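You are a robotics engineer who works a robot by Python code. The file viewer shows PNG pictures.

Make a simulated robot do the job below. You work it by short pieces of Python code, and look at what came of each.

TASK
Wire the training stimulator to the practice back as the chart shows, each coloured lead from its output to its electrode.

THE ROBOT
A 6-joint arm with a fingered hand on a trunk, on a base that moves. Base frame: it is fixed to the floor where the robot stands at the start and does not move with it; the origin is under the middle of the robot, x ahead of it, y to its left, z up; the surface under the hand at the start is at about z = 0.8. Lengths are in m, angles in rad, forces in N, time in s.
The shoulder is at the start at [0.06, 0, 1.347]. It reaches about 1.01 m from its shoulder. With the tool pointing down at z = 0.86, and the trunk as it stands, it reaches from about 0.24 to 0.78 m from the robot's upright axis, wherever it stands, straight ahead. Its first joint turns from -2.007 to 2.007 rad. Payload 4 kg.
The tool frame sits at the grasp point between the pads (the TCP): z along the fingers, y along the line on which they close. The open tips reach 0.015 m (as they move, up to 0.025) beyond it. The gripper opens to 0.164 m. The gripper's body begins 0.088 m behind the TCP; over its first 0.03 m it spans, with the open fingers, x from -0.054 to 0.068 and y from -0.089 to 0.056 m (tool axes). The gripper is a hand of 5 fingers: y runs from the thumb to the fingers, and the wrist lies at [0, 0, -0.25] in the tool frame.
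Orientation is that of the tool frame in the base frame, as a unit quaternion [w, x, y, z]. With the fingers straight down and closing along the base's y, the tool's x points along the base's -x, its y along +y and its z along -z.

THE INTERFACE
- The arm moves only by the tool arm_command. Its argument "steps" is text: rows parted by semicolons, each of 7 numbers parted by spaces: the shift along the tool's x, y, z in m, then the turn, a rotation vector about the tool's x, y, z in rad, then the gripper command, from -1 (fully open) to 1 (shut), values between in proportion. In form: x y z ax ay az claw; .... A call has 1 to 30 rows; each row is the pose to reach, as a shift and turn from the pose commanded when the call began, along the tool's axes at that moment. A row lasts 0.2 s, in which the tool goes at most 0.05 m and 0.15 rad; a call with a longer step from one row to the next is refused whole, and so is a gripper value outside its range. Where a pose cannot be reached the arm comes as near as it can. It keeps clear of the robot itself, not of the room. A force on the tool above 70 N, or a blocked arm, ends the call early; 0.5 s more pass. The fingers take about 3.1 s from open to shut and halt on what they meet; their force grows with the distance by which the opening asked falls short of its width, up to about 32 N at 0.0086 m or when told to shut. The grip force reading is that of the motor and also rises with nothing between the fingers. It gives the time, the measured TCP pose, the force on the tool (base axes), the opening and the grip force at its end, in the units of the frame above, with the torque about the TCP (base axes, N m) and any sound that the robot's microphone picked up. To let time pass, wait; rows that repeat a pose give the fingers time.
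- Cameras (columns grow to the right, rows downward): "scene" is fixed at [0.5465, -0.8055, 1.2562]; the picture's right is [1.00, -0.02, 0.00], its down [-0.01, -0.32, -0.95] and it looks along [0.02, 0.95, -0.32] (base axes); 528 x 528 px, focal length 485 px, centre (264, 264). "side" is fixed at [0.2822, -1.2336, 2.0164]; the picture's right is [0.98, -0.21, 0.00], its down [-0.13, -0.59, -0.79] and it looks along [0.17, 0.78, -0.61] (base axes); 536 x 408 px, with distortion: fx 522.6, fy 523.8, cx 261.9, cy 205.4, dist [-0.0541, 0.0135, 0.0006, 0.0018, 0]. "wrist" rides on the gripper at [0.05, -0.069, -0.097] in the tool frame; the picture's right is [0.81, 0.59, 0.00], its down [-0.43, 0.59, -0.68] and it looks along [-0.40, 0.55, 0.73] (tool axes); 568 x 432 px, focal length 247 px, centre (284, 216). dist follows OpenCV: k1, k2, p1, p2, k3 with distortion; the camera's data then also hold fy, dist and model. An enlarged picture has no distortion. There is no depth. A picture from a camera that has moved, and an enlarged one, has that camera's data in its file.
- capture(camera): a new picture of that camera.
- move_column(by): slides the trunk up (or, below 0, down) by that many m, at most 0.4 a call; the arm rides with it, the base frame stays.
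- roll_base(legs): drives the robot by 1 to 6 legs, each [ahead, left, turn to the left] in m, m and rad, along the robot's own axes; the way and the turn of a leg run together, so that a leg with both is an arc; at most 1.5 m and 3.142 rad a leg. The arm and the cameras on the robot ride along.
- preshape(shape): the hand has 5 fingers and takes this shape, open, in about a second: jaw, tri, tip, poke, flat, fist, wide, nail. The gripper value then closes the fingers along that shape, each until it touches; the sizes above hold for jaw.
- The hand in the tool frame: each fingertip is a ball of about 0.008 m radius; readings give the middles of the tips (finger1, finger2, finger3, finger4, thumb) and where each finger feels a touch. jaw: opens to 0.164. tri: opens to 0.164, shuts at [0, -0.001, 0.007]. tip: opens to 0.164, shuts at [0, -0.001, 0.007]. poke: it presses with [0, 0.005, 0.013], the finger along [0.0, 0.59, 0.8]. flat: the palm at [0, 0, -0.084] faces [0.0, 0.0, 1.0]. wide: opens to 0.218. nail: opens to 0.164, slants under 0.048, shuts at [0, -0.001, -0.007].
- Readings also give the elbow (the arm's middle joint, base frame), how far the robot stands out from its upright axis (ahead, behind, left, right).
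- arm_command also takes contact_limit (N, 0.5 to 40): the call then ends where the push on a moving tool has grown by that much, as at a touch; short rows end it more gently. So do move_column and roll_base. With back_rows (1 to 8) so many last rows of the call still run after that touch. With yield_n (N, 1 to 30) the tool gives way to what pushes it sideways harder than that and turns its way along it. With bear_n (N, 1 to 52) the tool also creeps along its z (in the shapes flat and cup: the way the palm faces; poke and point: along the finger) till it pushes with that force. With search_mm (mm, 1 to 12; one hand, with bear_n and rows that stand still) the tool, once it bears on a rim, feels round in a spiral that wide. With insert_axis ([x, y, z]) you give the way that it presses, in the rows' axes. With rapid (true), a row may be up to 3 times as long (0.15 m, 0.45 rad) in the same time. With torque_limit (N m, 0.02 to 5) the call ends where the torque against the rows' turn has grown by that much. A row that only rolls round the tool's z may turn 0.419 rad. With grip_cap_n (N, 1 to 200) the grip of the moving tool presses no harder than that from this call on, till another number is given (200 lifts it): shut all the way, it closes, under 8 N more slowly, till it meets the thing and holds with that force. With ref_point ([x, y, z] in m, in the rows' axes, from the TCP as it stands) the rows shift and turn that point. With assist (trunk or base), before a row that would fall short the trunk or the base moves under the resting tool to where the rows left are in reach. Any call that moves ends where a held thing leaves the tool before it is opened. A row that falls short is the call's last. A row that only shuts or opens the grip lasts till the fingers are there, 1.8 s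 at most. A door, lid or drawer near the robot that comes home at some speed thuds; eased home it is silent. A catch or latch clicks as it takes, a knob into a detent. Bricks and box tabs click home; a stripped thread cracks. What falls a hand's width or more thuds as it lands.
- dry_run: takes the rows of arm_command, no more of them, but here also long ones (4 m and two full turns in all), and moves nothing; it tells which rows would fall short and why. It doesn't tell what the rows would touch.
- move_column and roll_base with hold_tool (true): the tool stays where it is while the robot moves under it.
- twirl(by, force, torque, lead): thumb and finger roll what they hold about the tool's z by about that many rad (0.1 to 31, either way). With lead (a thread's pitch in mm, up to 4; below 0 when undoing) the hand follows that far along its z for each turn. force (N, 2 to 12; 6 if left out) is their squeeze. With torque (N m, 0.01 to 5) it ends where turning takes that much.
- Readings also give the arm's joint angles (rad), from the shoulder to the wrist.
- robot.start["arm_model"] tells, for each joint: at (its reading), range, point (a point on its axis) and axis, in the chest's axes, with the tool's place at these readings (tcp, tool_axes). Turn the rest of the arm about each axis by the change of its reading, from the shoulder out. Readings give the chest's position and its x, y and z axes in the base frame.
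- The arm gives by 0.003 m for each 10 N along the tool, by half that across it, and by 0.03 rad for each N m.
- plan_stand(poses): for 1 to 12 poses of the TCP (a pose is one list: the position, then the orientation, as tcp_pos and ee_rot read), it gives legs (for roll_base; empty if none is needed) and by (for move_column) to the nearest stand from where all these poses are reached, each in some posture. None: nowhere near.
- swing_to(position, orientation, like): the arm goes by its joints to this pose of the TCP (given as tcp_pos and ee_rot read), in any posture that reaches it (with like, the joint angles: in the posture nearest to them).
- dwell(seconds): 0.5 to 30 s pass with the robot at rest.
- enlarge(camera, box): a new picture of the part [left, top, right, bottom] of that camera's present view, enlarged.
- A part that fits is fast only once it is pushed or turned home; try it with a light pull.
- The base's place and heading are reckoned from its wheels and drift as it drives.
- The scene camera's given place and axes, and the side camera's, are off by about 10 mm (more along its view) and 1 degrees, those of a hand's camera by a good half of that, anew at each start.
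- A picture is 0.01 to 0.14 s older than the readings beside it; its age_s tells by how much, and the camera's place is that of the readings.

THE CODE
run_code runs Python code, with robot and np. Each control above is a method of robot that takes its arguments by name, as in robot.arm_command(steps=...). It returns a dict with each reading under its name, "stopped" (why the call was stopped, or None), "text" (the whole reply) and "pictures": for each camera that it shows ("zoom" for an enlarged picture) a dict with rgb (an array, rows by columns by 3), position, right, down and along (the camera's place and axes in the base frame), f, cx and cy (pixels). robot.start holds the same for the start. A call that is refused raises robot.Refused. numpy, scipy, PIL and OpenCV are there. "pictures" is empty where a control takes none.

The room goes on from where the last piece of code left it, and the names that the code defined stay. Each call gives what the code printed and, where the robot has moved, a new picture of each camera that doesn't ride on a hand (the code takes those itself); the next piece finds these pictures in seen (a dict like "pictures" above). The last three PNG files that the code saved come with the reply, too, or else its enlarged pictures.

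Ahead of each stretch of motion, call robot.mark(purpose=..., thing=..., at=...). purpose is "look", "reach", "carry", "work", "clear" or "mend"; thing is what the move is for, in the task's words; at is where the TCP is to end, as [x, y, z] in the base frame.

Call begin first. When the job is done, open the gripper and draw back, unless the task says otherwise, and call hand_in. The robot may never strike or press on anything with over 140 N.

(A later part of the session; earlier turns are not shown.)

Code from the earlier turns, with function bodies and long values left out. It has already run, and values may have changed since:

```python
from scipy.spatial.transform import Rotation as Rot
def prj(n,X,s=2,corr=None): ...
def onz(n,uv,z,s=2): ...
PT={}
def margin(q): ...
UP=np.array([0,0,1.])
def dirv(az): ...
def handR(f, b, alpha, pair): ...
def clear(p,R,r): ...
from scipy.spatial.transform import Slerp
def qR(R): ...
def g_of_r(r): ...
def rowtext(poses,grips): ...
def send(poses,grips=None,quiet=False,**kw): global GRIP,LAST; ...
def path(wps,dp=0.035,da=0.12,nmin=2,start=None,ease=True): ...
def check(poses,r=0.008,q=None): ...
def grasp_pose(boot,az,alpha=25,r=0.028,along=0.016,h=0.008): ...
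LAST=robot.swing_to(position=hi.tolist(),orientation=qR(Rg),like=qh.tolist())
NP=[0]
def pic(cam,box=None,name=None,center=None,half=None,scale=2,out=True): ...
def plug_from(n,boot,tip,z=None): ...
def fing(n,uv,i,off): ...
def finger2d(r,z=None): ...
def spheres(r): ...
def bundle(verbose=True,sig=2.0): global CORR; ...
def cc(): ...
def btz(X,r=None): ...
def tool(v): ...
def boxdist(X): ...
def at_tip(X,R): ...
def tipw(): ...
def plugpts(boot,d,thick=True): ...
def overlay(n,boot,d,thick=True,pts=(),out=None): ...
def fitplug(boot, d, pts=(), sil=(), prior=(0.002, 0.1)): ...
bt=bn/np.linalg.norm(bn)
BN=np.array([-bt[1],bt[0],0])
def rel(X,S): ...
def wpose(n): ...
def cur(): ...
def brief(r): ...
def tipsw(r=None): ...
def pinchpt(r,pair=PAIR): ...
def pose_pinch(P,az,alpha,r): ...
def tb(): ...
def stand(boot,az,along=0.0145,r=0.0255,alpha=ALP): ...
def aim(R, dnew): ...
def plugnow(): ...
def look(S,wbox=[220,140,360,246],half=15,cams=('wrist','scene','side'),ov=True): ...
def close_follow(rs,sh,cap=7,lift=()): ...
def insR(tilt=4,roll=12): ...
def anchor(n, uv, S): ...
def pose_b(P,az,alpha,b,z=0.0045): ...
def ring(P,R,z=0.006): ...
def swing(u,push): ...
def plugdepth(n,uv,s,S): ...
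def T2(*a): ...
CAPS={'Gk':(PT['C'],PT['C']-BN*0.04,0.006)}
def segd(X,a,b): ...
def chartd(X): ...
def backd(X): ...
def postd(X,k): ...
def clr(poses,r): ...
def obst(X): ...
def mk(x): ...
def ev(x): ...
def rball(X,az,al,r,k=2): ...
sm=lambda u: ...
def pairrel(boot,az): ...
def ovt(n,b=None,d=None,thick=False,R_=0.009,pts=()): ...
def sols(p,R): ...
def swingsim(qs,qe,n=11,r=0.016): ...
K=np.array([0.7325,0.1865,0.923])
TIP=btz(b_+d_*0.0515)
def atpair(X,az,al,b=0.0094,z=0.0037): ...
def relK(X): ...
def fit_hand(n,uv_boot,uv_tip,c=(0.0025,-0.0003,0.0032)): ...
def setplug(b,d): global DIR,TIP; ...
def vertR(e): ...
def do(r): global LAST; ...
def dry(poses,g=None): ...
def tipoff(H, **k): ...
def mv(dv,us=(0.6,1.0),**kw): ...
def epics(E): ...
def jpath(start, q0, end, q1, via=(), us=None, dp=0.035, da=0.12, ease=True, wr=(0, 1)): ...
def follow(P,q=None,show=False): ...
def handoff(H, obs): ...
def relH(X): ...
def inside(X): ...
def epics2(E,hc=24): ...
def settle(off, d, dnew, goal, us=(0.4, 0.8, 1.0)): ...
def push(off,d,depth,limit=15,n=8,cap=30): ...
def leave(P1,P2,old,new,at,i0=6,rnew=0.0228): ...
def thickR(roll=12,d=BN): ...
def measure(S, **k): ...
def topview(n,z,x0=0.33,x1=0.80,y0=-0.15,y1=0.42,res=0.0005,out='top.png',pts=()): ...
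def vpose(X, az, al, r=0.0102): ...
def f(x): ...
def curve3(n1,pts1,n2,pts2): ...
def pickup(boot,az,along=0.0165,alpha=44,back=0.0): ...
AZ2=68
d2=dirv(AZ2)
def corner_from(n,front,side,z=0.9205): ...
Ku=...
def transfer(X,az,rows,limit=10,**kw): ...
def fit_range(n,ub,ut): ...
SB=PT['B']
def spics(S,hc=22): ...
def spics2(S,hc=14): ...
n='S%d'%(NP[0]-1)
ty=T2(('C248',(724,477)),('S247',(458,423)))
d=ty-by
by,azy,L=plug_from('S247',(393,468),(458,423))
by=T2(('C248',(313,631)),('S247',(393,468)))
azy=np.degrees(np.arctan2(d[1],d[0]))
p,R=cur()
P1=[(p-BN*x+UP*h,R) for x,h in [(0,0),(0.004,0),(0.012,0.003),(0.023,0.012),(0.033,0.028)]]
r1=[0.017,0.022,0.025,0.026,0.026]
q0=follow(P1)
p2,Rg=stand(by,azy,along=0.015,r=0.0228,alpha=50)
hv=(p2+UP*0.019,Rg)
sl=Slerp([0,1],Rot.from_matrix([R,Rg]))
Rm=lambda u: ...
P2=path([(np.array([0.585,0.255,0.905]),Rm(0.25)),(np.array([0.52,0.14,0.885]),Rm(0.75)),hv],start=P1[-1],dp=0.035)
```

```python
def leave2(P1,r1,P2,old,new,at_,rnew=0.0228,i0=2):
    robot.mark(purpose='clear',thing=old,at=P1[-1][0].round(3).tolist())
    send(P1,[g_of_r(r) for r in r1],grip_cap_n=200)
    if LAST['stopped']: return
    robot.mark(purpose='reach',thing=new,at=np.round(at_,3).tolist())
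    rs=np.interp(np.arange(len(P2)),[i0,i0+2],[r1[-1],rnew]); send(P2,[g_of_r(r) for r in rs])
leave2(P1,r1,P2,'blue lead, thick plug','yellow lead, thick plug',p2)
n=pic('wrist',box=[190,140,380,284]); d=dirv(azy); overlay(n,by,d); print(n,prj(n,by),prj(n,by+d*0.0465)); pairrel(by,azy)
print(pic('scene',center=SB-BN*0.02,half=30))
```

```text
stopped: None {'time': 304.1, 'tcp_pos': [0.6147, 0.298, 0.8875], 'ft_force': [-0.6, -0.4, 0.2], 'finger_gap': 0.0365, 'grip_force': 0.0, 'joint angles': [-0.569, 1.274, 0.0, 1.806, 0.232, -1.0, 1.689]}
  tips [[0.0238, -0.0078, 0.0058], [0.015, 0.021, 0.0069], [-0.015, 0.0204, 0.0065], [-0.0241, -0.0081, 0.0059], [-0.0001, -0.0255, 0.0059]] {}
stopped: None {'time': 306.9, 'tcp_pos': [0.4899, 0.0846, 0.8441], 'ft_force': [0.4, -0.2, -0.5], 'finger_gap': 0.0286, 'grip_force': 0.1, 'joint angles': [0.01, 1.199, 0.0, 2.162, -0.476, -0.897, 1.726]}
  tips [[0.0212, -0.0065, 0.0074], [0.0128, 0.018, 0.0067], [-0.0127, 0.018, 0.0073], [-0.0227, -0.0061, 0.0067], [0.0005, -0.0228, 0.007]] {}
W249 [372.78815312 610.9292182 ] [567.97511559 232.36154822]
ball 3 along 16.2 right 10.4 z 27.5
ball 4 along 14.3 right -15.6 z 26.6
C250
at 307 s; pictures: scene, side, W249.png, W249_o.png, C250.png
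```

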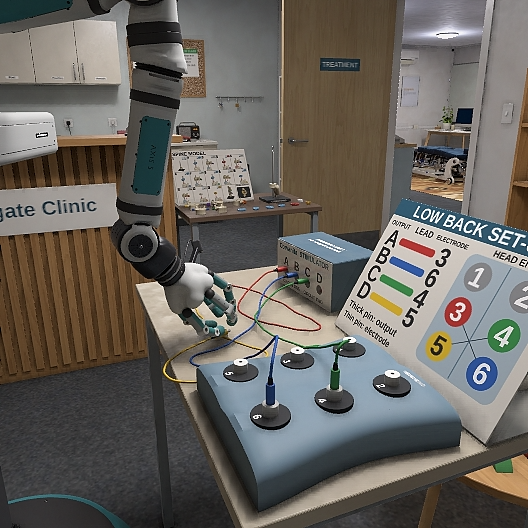

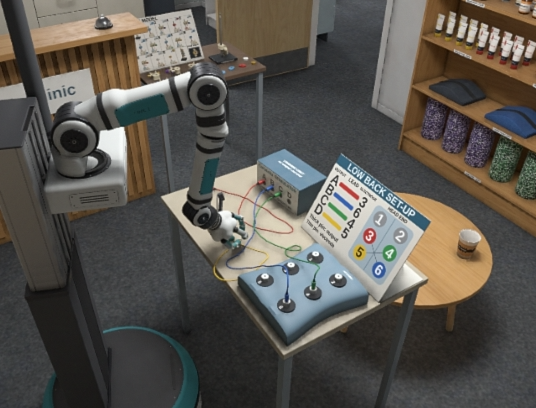

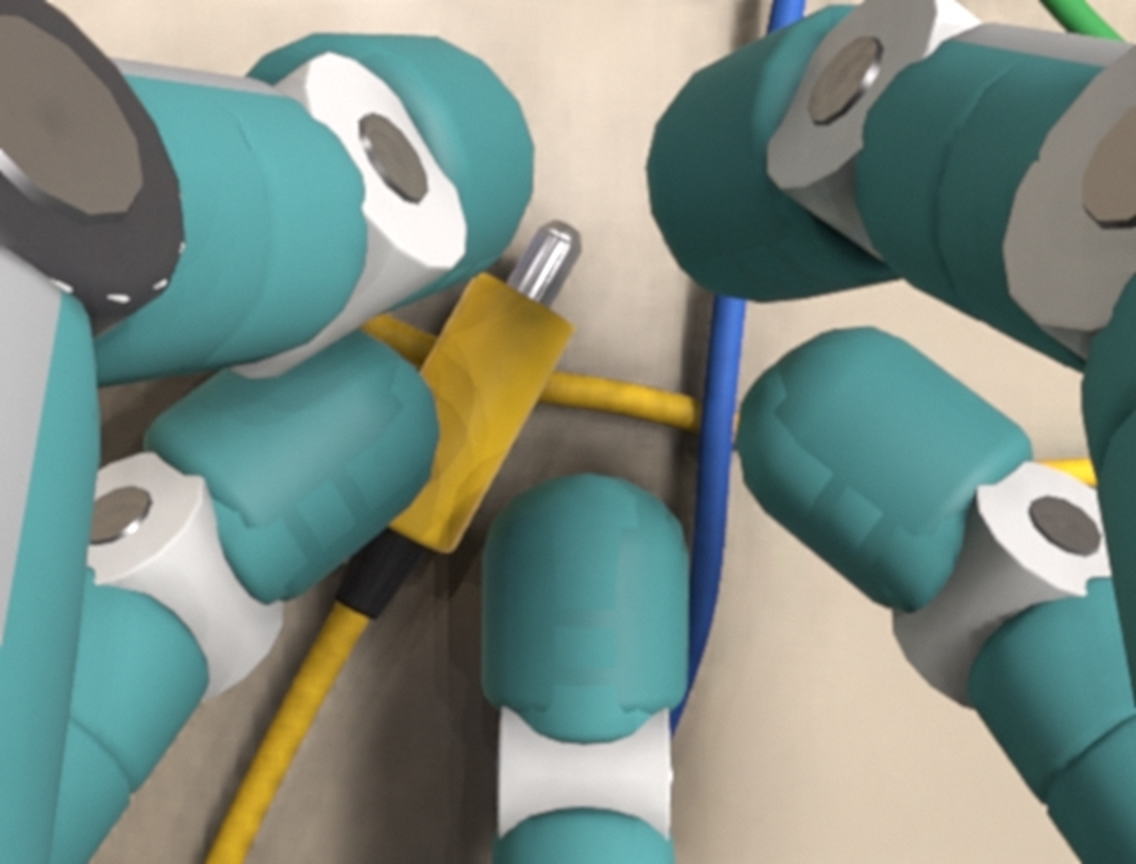

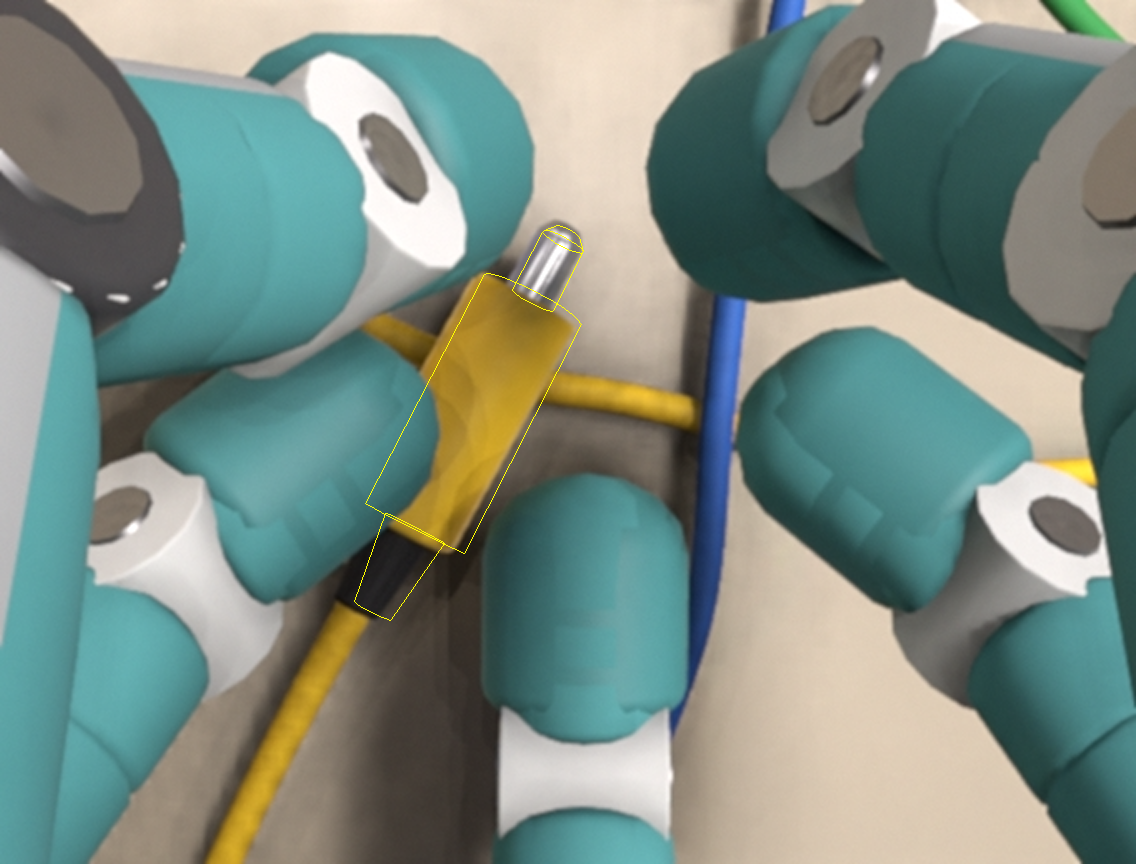

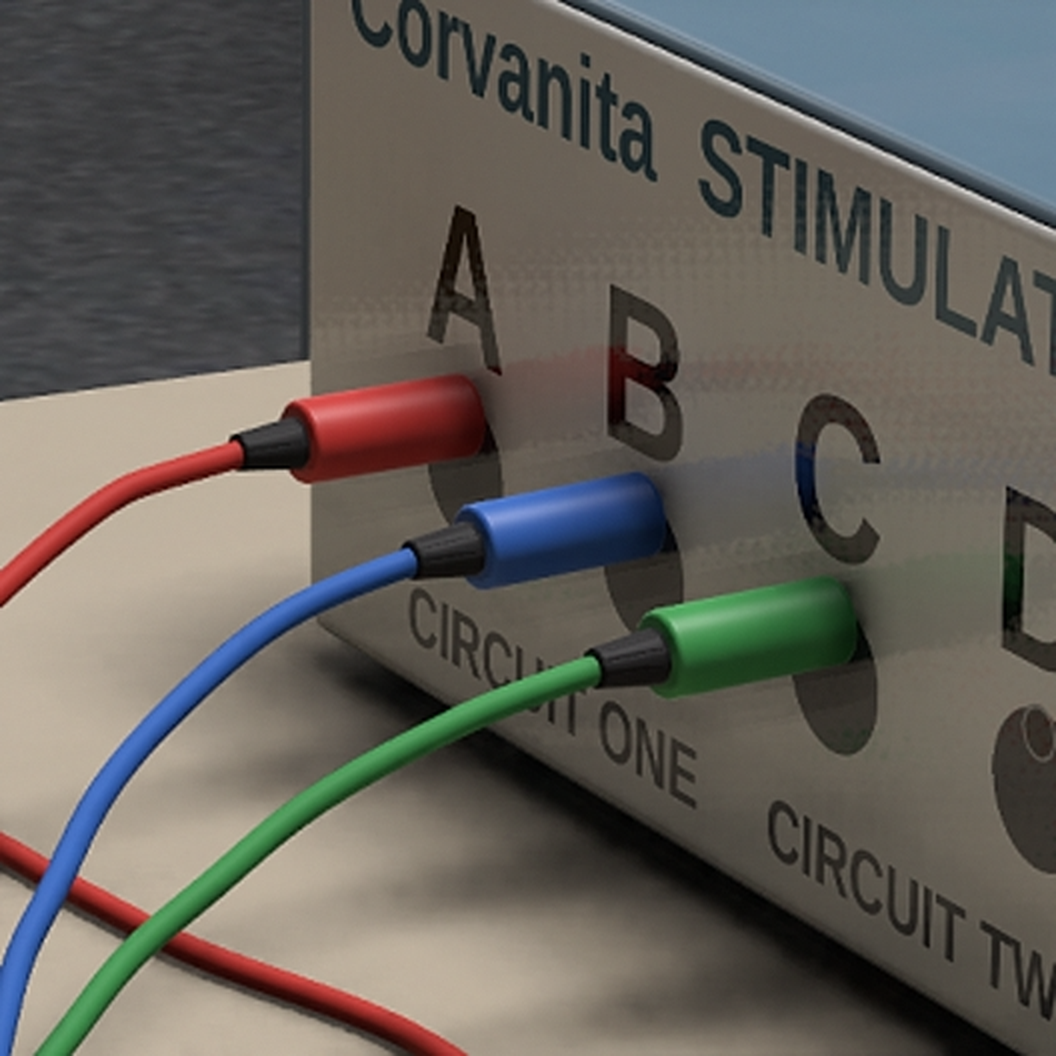

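```python
a=onz('W249',(355,609),0.8095); t=onz('W249',(562,229),0.8112); d=t-a; azy=np.degrees(np.arctan2(d[1],d[0])); by=a; print(by,azy,np.linalg.norm(d))
Yc=[onz('W249',uv,0.802) for uv in [(370,325),(420,350),(550,388),(695,412)]]
Bc=curve3('C248',[(1050,475),(850,625),(750,700),(680,752),(450,860),(200,920),(10,985)],'S247',[(545,360),(530,405),(487,470),(460,510),(420,540),(375,560),(352,590)]); print(Bc.round(4))
print([onz('W249',uv,0.8065).round(4).tolist() for uv in [(728,310),(715,450),(705,600),(678,720)]])
for i in range(3): CAPS['yc%d'%i]=(Yc[i],Yc[i+1],0.0019)
Bw=[onz('W249',uv,0.8065) for uv in [(728,310),(715,450),(705,600),(678,720)]]+[Bc[5],Bc[6]]
for i in range(len(Bw)-1): CAPS['bc%d'%i]=(Bw[i],Bw[i+1],0.0019)
for al in (48,55,60):
    q=stand(by,azy,along=0.016,r=0.0225,alpha=al); print(al); clr([q],0.0225)
```

```text
[0.46901889 0.07076287 0.8095    ] 32.70114727771615 0.04680421910886567
[[0.5419 0.0942 0.8123]
 [0.5221 0.0698 0.8081]
 [0.5125 0.0573 0.8065]
 [0.506  0.0475 0.8061]
 [0.4849 0.028  0.8053]
 [0.4621 0.0179 0.8049]
 [0.4458 0.0046 0.8057]]
[[0.5247, 0.0772, 0.8065], [0.5157, 0.0632, 0.8065], [0.5064, 0.0475, 0.8065], [0.4966, 0.0362, 0.8065]]
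48
{'table': (np.float64(1.7), 0), 'yc0': (np.float64(5.8), 0), 'yc1': (np.float64(7.9), 0), 'yc2': (np.float64(9.3), 0), 'bc0': (np.float64(13.0), 0), 'bc1': (np.float64(13.2), 0), 'bc2': (np.float64(12.5), 0), 'bc3': (np.float64(7.8), 0), 'bc4': (np.float64(10.2), 0)}
55
{'table': (np.float64(2.5), 0), 'yc0': (np.float64(5.7), 0), 'yc1': (np.float64(7.9), 0), 'yc2': (np.float64(9.2), 0), 'bc0': (np.float64(10.6), 0), 'bc1': (np.float64(11.1), 0), 'bc2': (np.float64(13.0), 0), 'bc3': (np.float64(9.9), 0), 'bc4': (np.float64(15.5), 0)}
60
{'table': (np.float64(3.1), 0), 'yc0': (np.float64(5.6), 0), 'yc1': (np.float64(7.8), 0), 'yc2': (np.float64(9.2), 0), 'bc0': (np.float64(8.7), 0), 'bc1': (np.float64(9.7), 0), 'bc2': (np.float64(13.4), 0), 'bc3': (np.float64(11.5), 0), 'bc4': (np.float64(18.7), 0)}
at 307 s; pictures: none, as the robot has not moved
```

```python
for k in [k for k in CAPS if k[:2] in('yc','bc')]: del CAPS[k]
robot.mark(purpose='reach',thing='yellow lead, thick plug',at=stand(by,azy,along=0.016,r=0.0225,alpha=48)[0].round(3).tolist())
ok=pickup(by,azy,along=0.016,alpha=48)
print(pic('wrist',box=[190,130,380,274]),pic('scene',center=by+UP*0.015+dirv(azy)*0.02,half=26))
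```

```text
stopped: stopped in row 7: the force on the tool changed by as much as was asked; the commanded pose now lies on the row's line, as far along as the tool got {'time': 309.1, 'tcp_pos': [0.4923, 0.0832, 0.8251], 'ft_force': [-0.6, 0.6, 6.4], 'finger_gap': 0.0285, 'grip_force': 0.2, 'joint angles': [0.028, 1.269, 0.0, 2.112, -0.485, -0.934, 1.721]}
  tips [[0.0212, -0.0065, 0.0074], [0.0128, 0.018, 0.0067], [-0.0113, 0.0177, 0.0065], [-0.021, -0.0061, 0.0058], [0.0005, -0.0228, 0.007]] {'touch': [None, None, [-0.0189, 0.0184, 0.0108], [-0.0246, -0.0031, 0.0105], None]}
tips btz [[-22.2, 0.4, 7.4], [-6.6, 21.1, 6.7], [16.2, 13.3, 6.5], [18.1, -12.3, 5.8], [-7.5, -21.5, 7.0]]
touch btz [None, None, [23.7, 11.7, 10.8], [22.4, -10.6, 10.5], None]
ball 3 along 17.1 right 16.5 z 9.9
ball 4 along 15.3 right -9.2 z 9.2
stopped: None {'time': 311.3, 'tcp_pos': [0.4877, 0.0795, 0.8315], 'ft_force': [0.2, 0.6, 0.1], 'finger_gap': 0.0264, 'grip_force': 7.2, 'joint angles': [0.037, 1.25, 0.0, 2.138, -0.49, -0.939, 1.714]}
  tips [[0.0114, -0.0045, 0.0017], [0.0068, 0.0105, 0.0019], [-0.0066, 0.0152, 0.0035], [-0.0146, -0.0077, 0.0038], [0.0006, -0.0145, 0.0033]] {'touch': [None, None, [-0.0064, 0.0097, 0.0042], [-0.0118, -0.0022, 0.0038], None]}
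tips btz [[-12.2, -0.8, 1.7], [-3.2, 12.1, 1.9], [11.0, 12.4, 3.5], [11.5, -11.8, 3.8], [-5.1, -13.6, 3.3]]
touch btz [None, None, [9.1, 7.2, 4.2], [10.5, -5.7, 3.8], None]
W251 C252
at 312 s; pictures: scene, side, W251.png, C252.png
```

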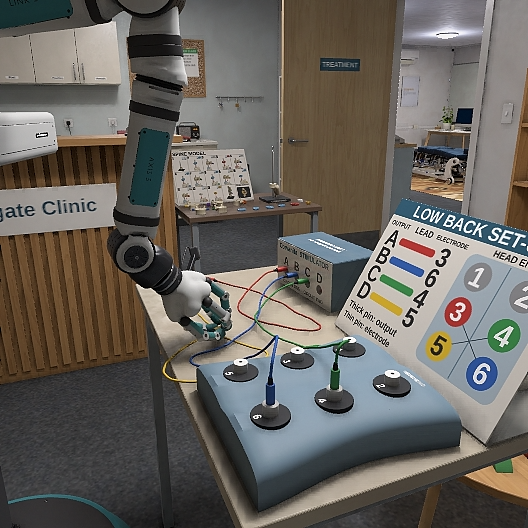

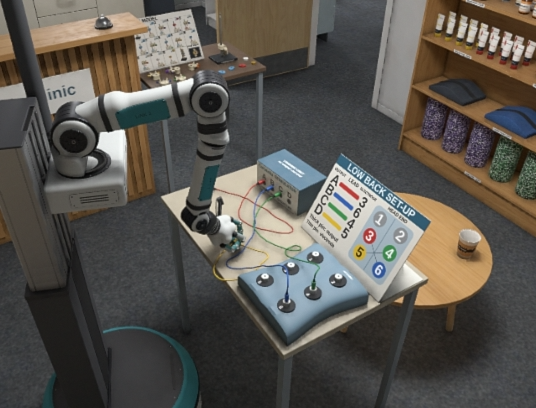

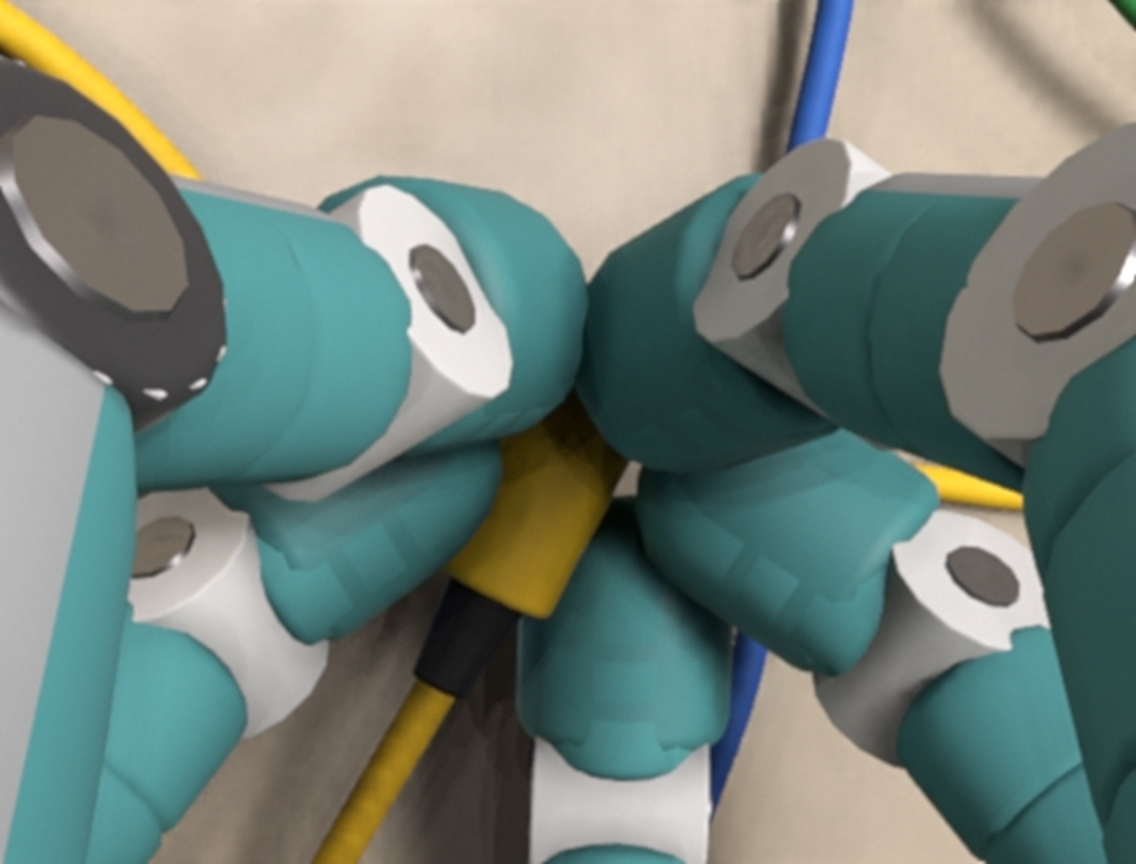

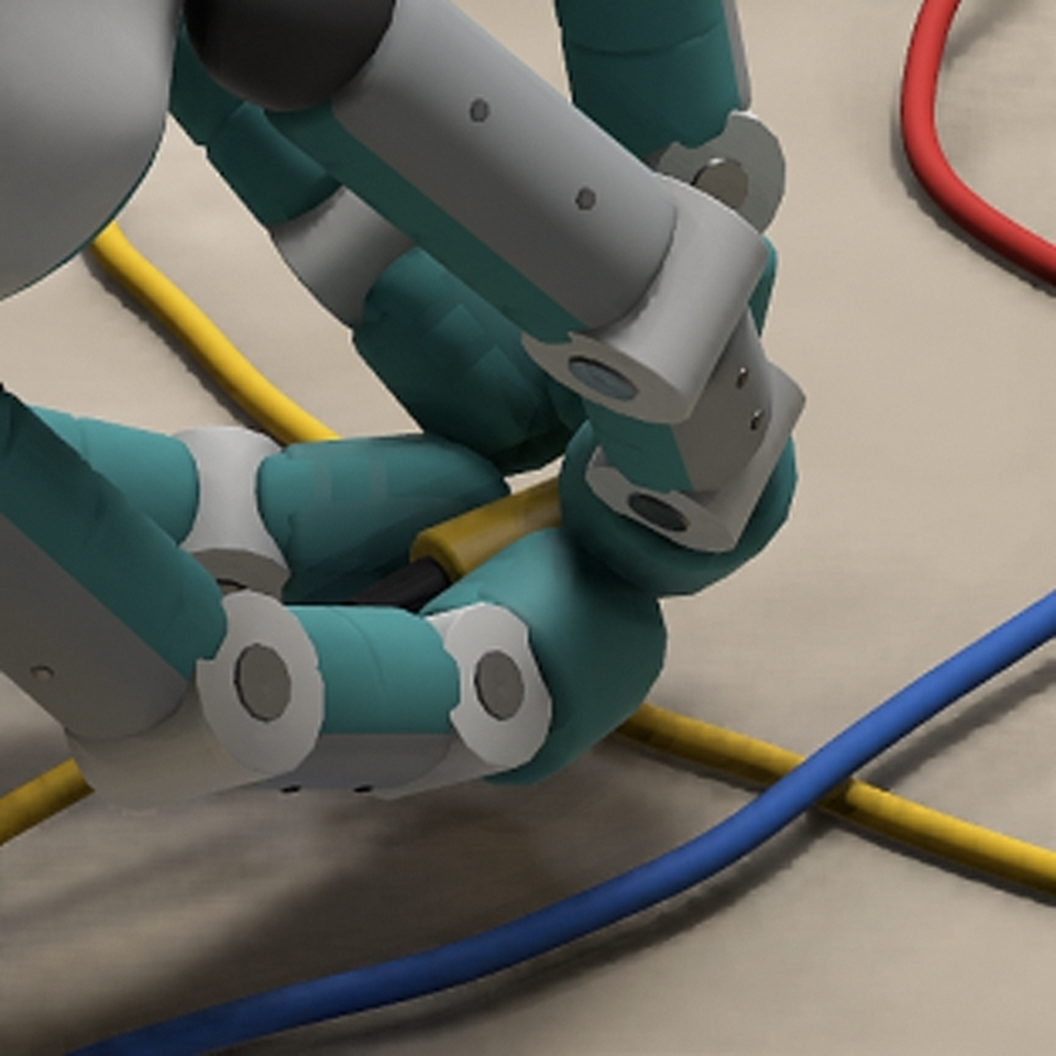

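```python
p,R=cur(); X0=p+R@tool([0.0094,0,0.0037]); print(X0)
Xh=Ku-d2*0.004+UP*0.022
W=[atpair(X0+[0.010,0.005,0.035],34,48),atpair(np.array([0.575,0.108,0.915]),43,46),atpair(np.array([0.680,0.150,0.955]),60,45),atpair(Xh,AZ2,45)]
P=path(W,dp=0.024,da=0.10); follow(P); clr(P,0.013)
robot.mark(purpose='carry',thing='yellow lead, thick plug',at=P[-1][0].round(3).tolist())
send(P); tb()
w=pic('wrist',box=[160,110,400,292]); a=pic('scene',center=K+UP*0.02,half=30); print(w,a); p,R=cur(); print(relK(p+R@tool([0.0094,0,0.0037])))
```

```text
[0.48407596 0.07745979 0.82249157]
rows 14 margin 0.21 step 0.16 [-0.04  1.2   0.    1.33 -1.83 -0.72  2.79]
{'box': (np.float64(10.4), 13), 'table': (np.float64(24.0), 0)}
stopped: None {'time': 318.1, 'tcp_pos': [0.7323, 0.188, 0.9542], 'ft_force': [-1.0, -0.2, -0.4], 'finger_gap': 0.0264, 'grip_force': 6.7, 'joint angles': [-0.037, 1.187, 0.0, 1.351, -1.817, -0.731, 2.773]}
  tips [[0.0114, -0.0045, 0.0017], [0.0068, 0.0105, 0.0019], [-0.0066, 0.0152, 0.0035], [-0.0146, -0.0077, 0.0038], [0.0006, -0.0145, 0.0033]] {'touch': [None, None, [-0.006, 0.0102, 0.0034], [-0.0109, -0.0027, 0.0037], None]}
tips btz [[-12.2, -0.8, 1.7], [-3.2, 12.1, 1.9], [11.0, 12.4, 3.5], [11.5, -11.8, 3.8], [-5.1, -13.6, 3.3]]
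touch btz [None, None, [8.9, 7.8, 3.4], [9.5, -5.9, 3.7], None]
W253 C254
[-3.  -1.  21.2]
at 320 s; pictures: scene, side, W253.png, C254.png
```

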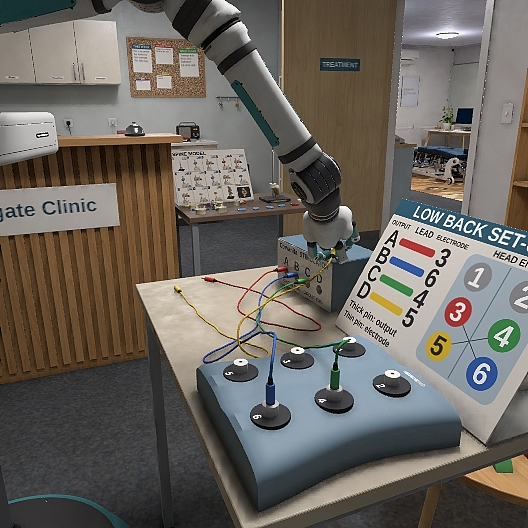

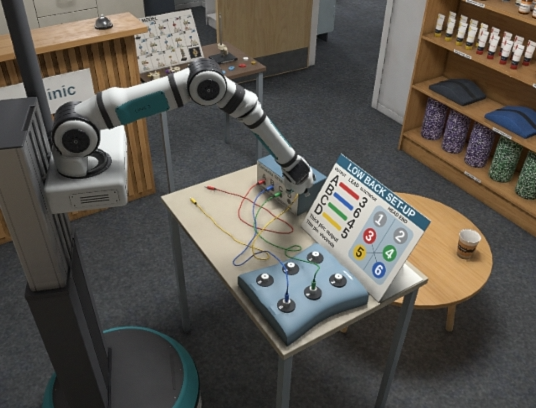

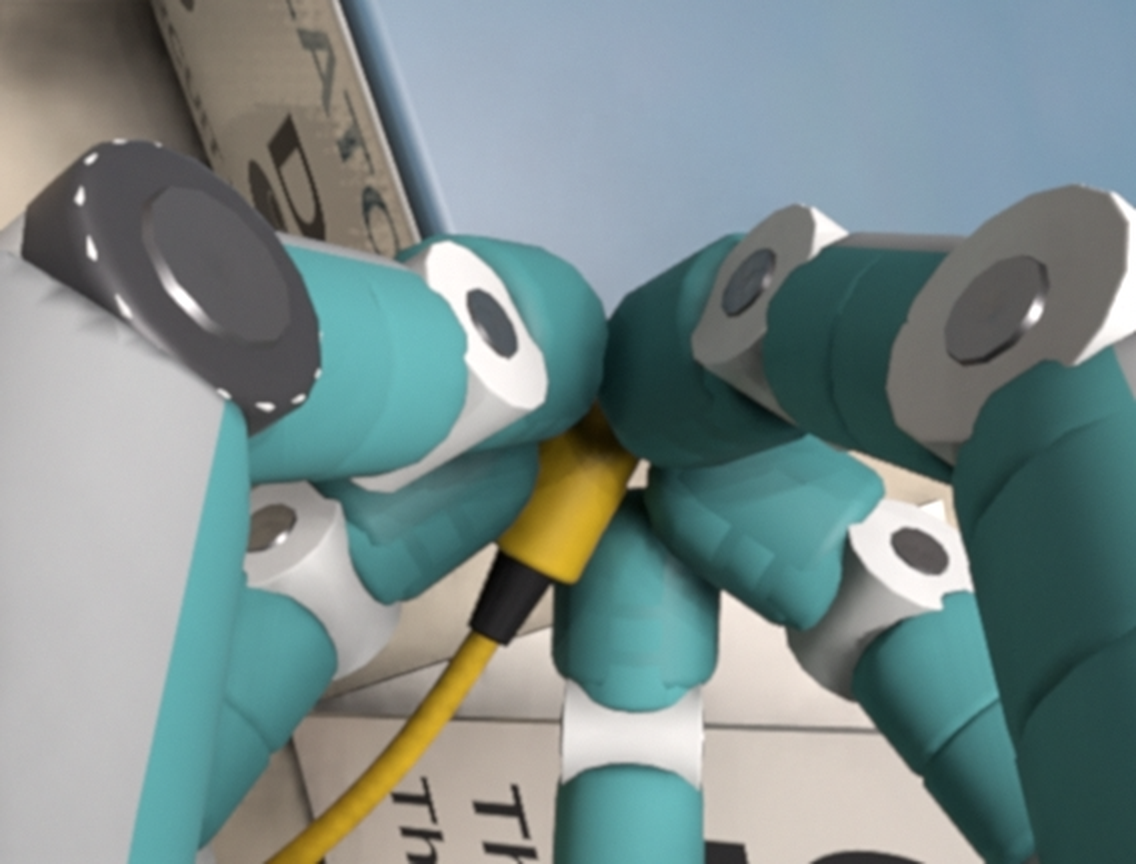

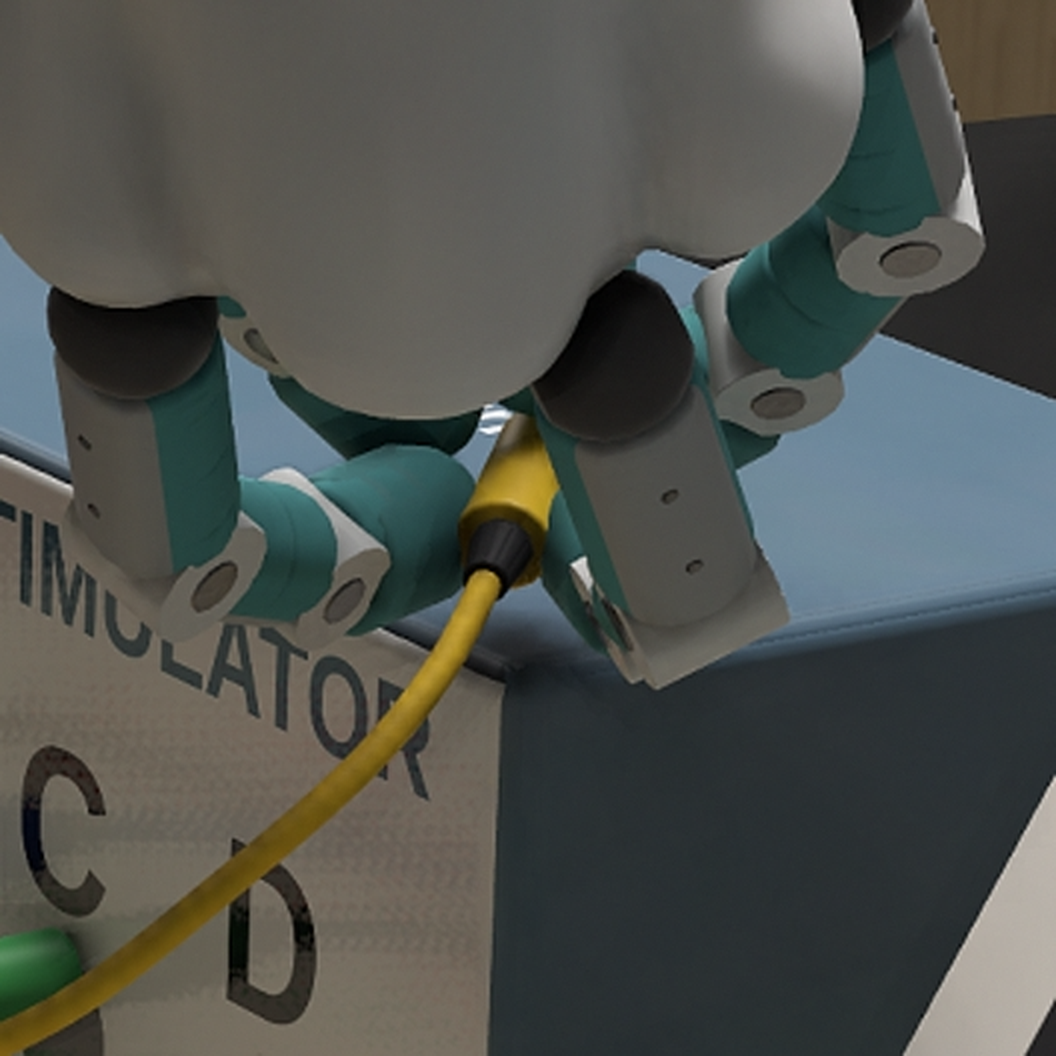

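```python
robot.mark(purpose='carry',thing='yellow lead, thick plug',at=atpair(Ku,AZ2,31)[0].round(3).tolist())
transfer(Ku,AZ2,[(-4.8,13,44),(-5,8.5,42),(-5.2,5.5,38.5),(-5.4,3.5,35),(-5.6,2,32),(-5.6,1,30)],limit=9)
w=pic('wrist',box=[190,130,380,274]); print(w)
```

```text
rows 6 margin 0.24 step 0.07 [ 0.02  1.34  0.    1.27 -1.56 -0.94  2.51]
stopped: None {'time': 322.4, 'tcp_pos': [0.7338, 0.1808, 0.9375], 'ft_force': [0.0, -1.0, 2.6], 'finger_gap': 0.0265, 'grip_force': 7.1, 'joint angles': [0.035, 1.33, 0.0, 1.283, -1.562, -0.949, 2.498]}
  tips [[0.0117, -0.0038, 0.0024], [0.0068, 0.0105, 0.0019], [-0.0066, 0.0152, 0.0035], [-0.0134, -0.0075, 0.003], [0.0006, -0.0145, 0.0033]] {'touch': [[0.0084, -0.0023, 0.008], None, [-0.0065, 0.0103, 0.0035], [-0.0115, -0.0031, 0.0032], None]}
tips btz [[-12.3, 0.0, 2.4], [-3.2, 12.1, 1.9], [11.0, 12.4, 3.5], [10.4, -11.3, 3.0], [-5.1, -13.6, 3.3]]
touch btz [[-8.7, 0.4, 8.0], None, [9.4, 7.8, 3.5], [10.0, -6.5, 3.2], None]
pair [-7.8  2.2  4.1]
W255
at 323 s; pictures: scene, side, W255.png
```

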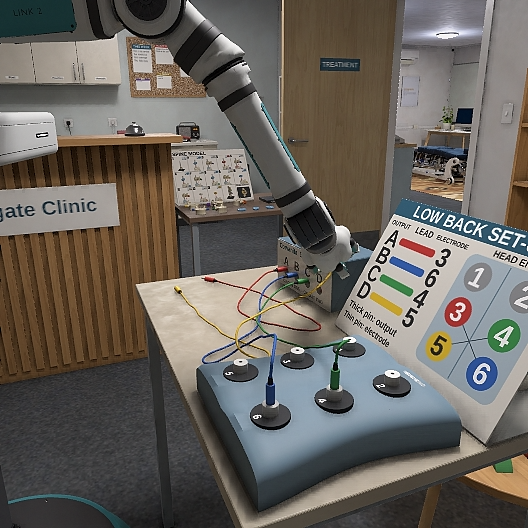

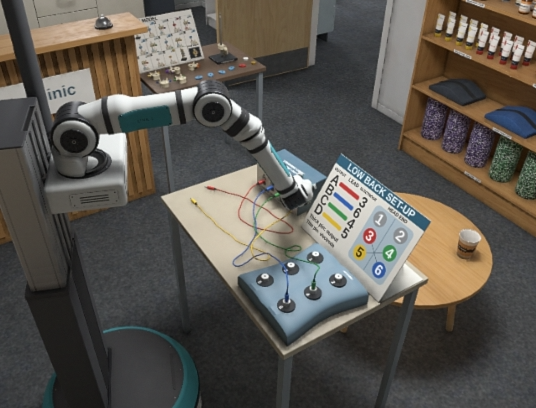

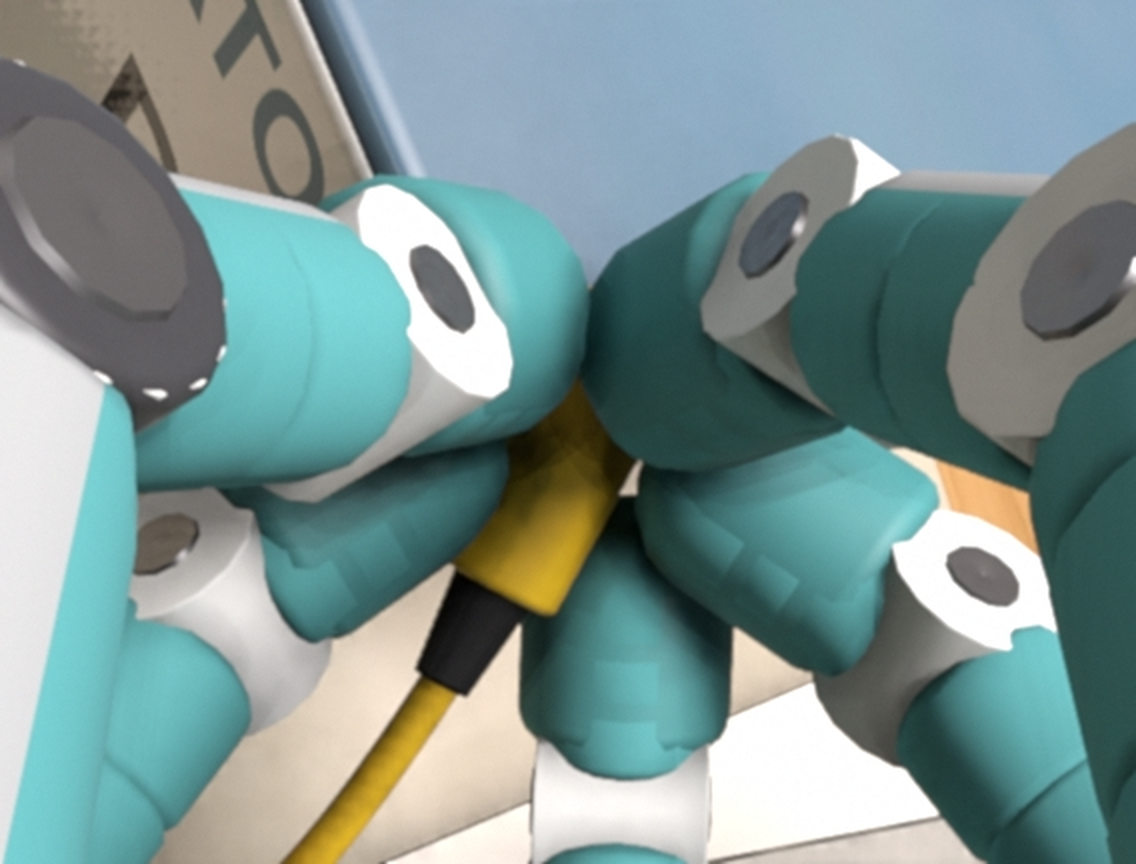

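```python
transfer(Ku-dirv(AZ2-90)*0.0003,AZ2,[(-5,6.5,31),(-3,6,31),(-3,3.5,31),(-3,1.5,30.5),(-3.2,0,30),(-3.4,-1,30)],limit=10)
w=pic('wrist',box=[190,130,380,274]); print(w)
```

```text
rows 6 margin 0.47 step 0.02 [ 0.02  1.35  0.    1.26 -1.56 -0.94  2.51]
stopped: None {'time': 326.6, 'tcp_pos': [0.7301, 0.1862, 0.9339], 'ft_force': [-2.5, -0.5, 8.9], 'finger_gap': 0.0266, 'grip_force': 7.3, 'joint angles': [0.028, 1.34, 0.0, 1.276, -1.555, -0.951, 2.505]}
  tips [[0.0117, -0.0038, 0.0024], [0.0078, 0.0096, 0.0022], [-0.0067, 0.0139, 0.0041], [-0.0081, -0.009, 0.0014], [0.0006, -0.0145, 0.0033]] {'touch': [[0.0077, 0.0002, 0.0049], [0.0039, 0.0061, 0.0038], [-0.0046, 0.0084, 0.001], [-0.0067, -0.0047, 0.0049], None]}
tips btz [[-12.3, 0.0, 2.4], [-4.5, 11.5, 2.2], [10.7, 11.1, 4.1], [4.9, -11.1, 1.4], [-5.1, -13.6, 3.3]]
touch btz [[-7.3, 2.6, 4.9], [-1.8, 7.0, 3.8], [7.0, 6.6, 1.0], [4.9, -6.5, 4.9], None]
pair [-2.3 -2.1  1.6]
W256
at 327 s; pictures: scene, side, W256.png
```

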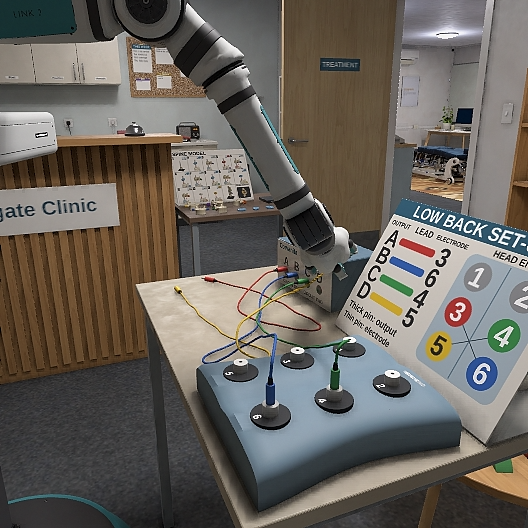

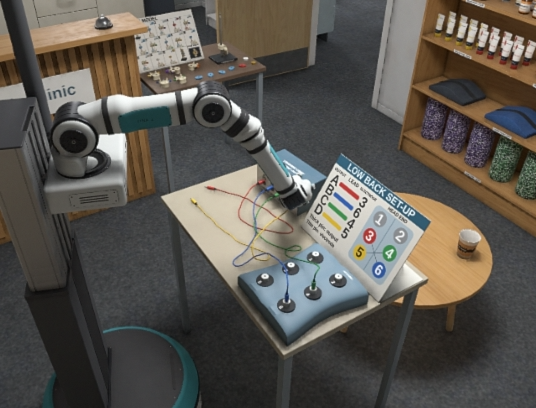

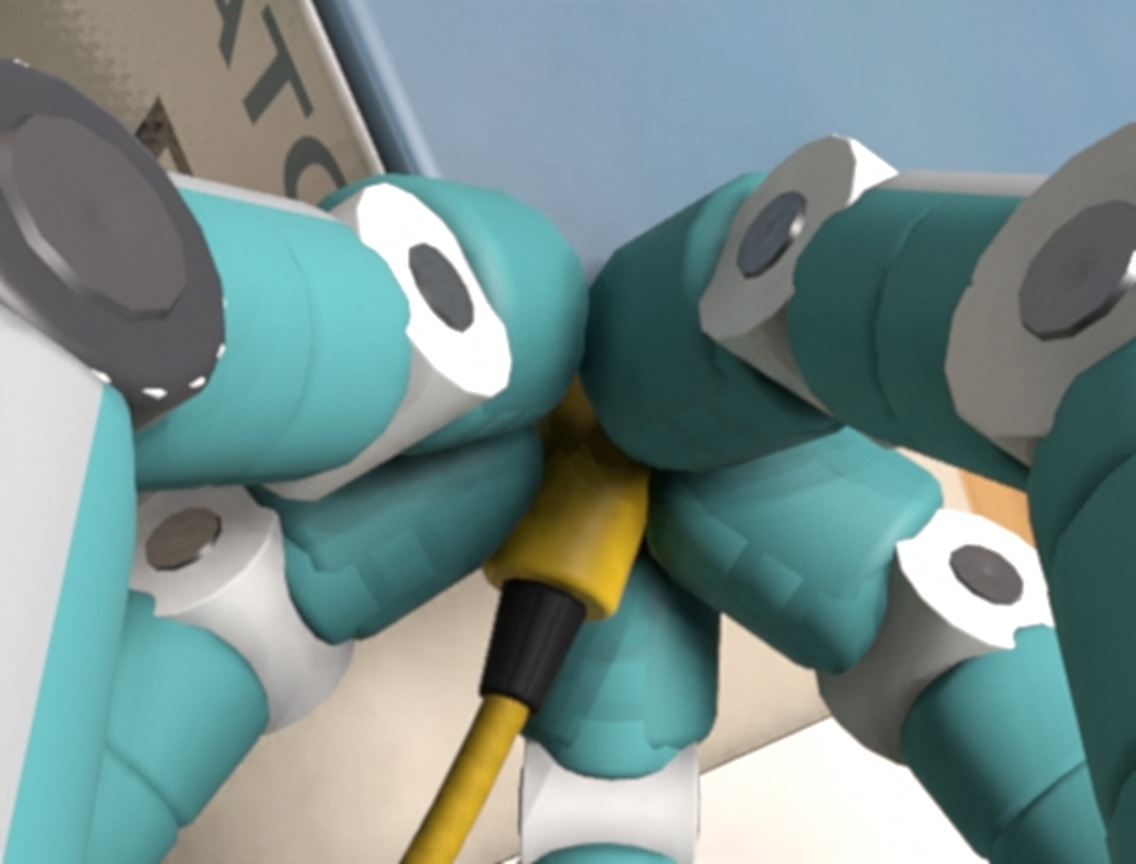

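```python
p,R=cur(); send([(p,R)],[1.0],grip_cap_n=16); tb()
p,R=cur(); send([(p+UP*0.003+dirv(AZ2-90)*0.0005,R),(p+UP*0.009-d2*0.002,R),(p+UP*0.014-d2*0.005-bt*0.004,R)],1.0,grip_cap_n=24); tb()
w=pic('wrist',box=[190,130,380,274]); print(w)
```

```text
stopped: None {'time': 334.3, 'tcp_pos': [0.7303, 0.186, 0.9342], 'ft_force': [-1.9, -1.6, 8.5], 'finger_gap': 0.0262, 'grip_force': 16.3, 'joint angles': [0.028, 1.34, 0.0, 1.276, -1.553, -0.953, 2.503]}
  tips [[0.0102, -0.0039, 0.0007], [0.0067, 0.0081, 0.0009], [-0.0058, 0.0129, 0.003], [-0.0081, -0.009, 0.0014], [-0.0003, -0.0126, 0.0028]] {'mean force': [-1.97, -1.81, 8.61], 'touch': [[0.0075, -0.0038, 0.0069], [0.0032, 0.0052, 0.0017], [-0.006, 0.008, 0.0047], [-0.0058, -0.0059, 0.0034], None]}
tips btz [[-10.9, -0.6, 0.7], [-3.9, 9.8, 0.9], [9.5, 10.5, 3.0], [4.9, -11.1, 1.4], [-3.6, -12.1, 2.8]]
touch btz [[-8.3, -1.3, 6.9], [-1.4, 5.9, 1.7], [8.2, 5.8, 4.7], [3.7, -7.4, 3.4], None]
stopped: None {'time': 335.8, 'tcp_pos': [0.7273, 0.186, 0.9445], 'ft_force': [-0.1, 0.1, -0.2], 'finger_gap': 0.026, 'grip_force': 23.7, 'joint angles': [0.028, 1.299, 0.0, 1.325, -1.552, -0.948, 2.498]}
  tips [[0.0082, -0.0029, -0.0002], [0.006, 0.007, 0.0005], [-0.004, 0.0134, 0.0022], [-0.0105, -0.0066, 0.0014], [0.0001, -0.0111, 0.0007]] {'touch': [None, [0.0038, 0.004, 0.0026], [-0.0045, 0.0076, 0.0021], [-0.0058, -0.0049, 0.0009], None]}
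tips btz [[-8.7, -0.2, -0.2], [-3.5, 8.5, 0.5], [7.9, 11.5, 2.2], [7.9, -9.5, 1.4], [-3.5, -10.5, 0.7]]
touch btz [None, [-2.4, 5.0, 2.6], [6.6, 5.8, 2.1], [4.0, -6.5, 0.9], None]
W257
at 336 s; pictures: scene, side, W257.png
```

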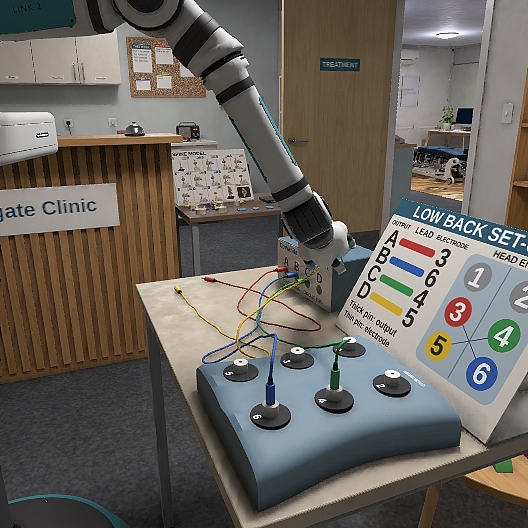

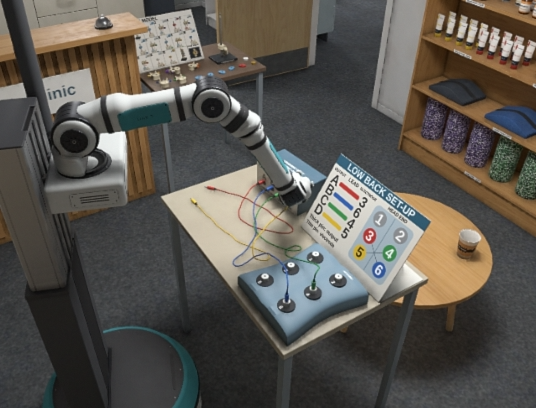

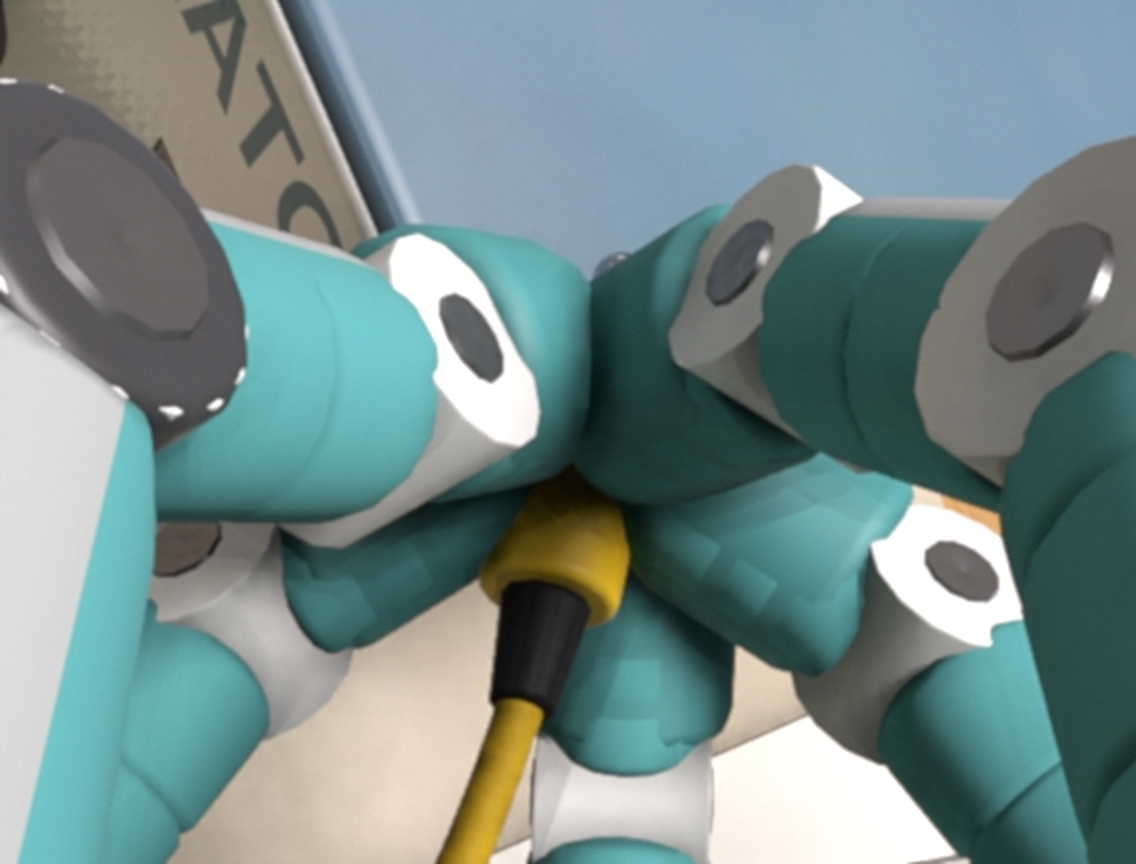

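```python
b,d=fit_hand('W257',(521,704),(617,262),c=(0.0015,0.0,0.0015)); setplug(b,d)
SD=PT['D']
p,R=cur(); Rf=thickR(roll=8)
sl=Slerp([0,1],Rot.from_matrix([R,Rf])); Rm=lambda u: sl(u).as_matrix()
W=[at_tip(K-bt*0.026-BN*0.010+UP*0.018,Rm(0.4)),at_tip(SD-BN*0.026+bt*0.008+UP*0.045,Rm(0.8)),at_tip(SD-BN*0.024+UP*0.015,Rm(0.97)),at_tip(SD-BN*0.018+UP*0.002,Rf)]
P=path(W,dp=0.018,da=0.09); follow(P); clr(P,0.011)
print([round(boxdist(np.array([p+R@tool(TIP)]))[0]*1e3) for p,R in P])
q=at_tip(SD+BN*0.0085,Rf); clr([q],0.011); clr([(q[0]-BN*0.012,q[1])],0.026)
```

```text
res [-0.   0.2 -0.1  0.1] boot [ 0.0092  0.0006 -0.018 ] tip [-0.0075 -0.0013  0.0253] grip at 0.021
TIP [-0.0075 -0.0013  0.0253] DIR [-0.359 -0.042  0.933] alpha 21.0
rows 11 margin 0.24 step 0.19 [-0.33  1.46  0.    1.64 -0.02 -1.17  1.73]
{'box': (np.float64(3.6), 0), 'table': (np.float64(27.5), 10), 'Gk': (np.float64(12.8), 10), 'g0': (np.float64(11.5), 10), 'g1': (np.float64(2.6), 10), 'g2': (np.float64(19.6), 10)}
[15, 16, 16, 18, 19, 21, 25, 26, 25, 21, 18]
{'box': (np.float64(-0.4), 0), 'table': (np.float64(25.5), 0), 'Gk': (np.float64(4.8), 0), 'g0': (np.float64(8.2), 0), 'g1': (np.float64(1.7), 0), 'g2': (np.float64(25.0), 0)}
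{'box': (np.float64(7.9), 0), 'table': (np.float64(12.0), 0), 'Gk': (np.float64(-1.8), 0), 'g0': (np.float64(3.4), 0), 'g1': (np.float64(-5.0), 0), 'g2': (np.float64(20.0), 0)}
at 336 s; pictures: none, as the robot has not moved
```

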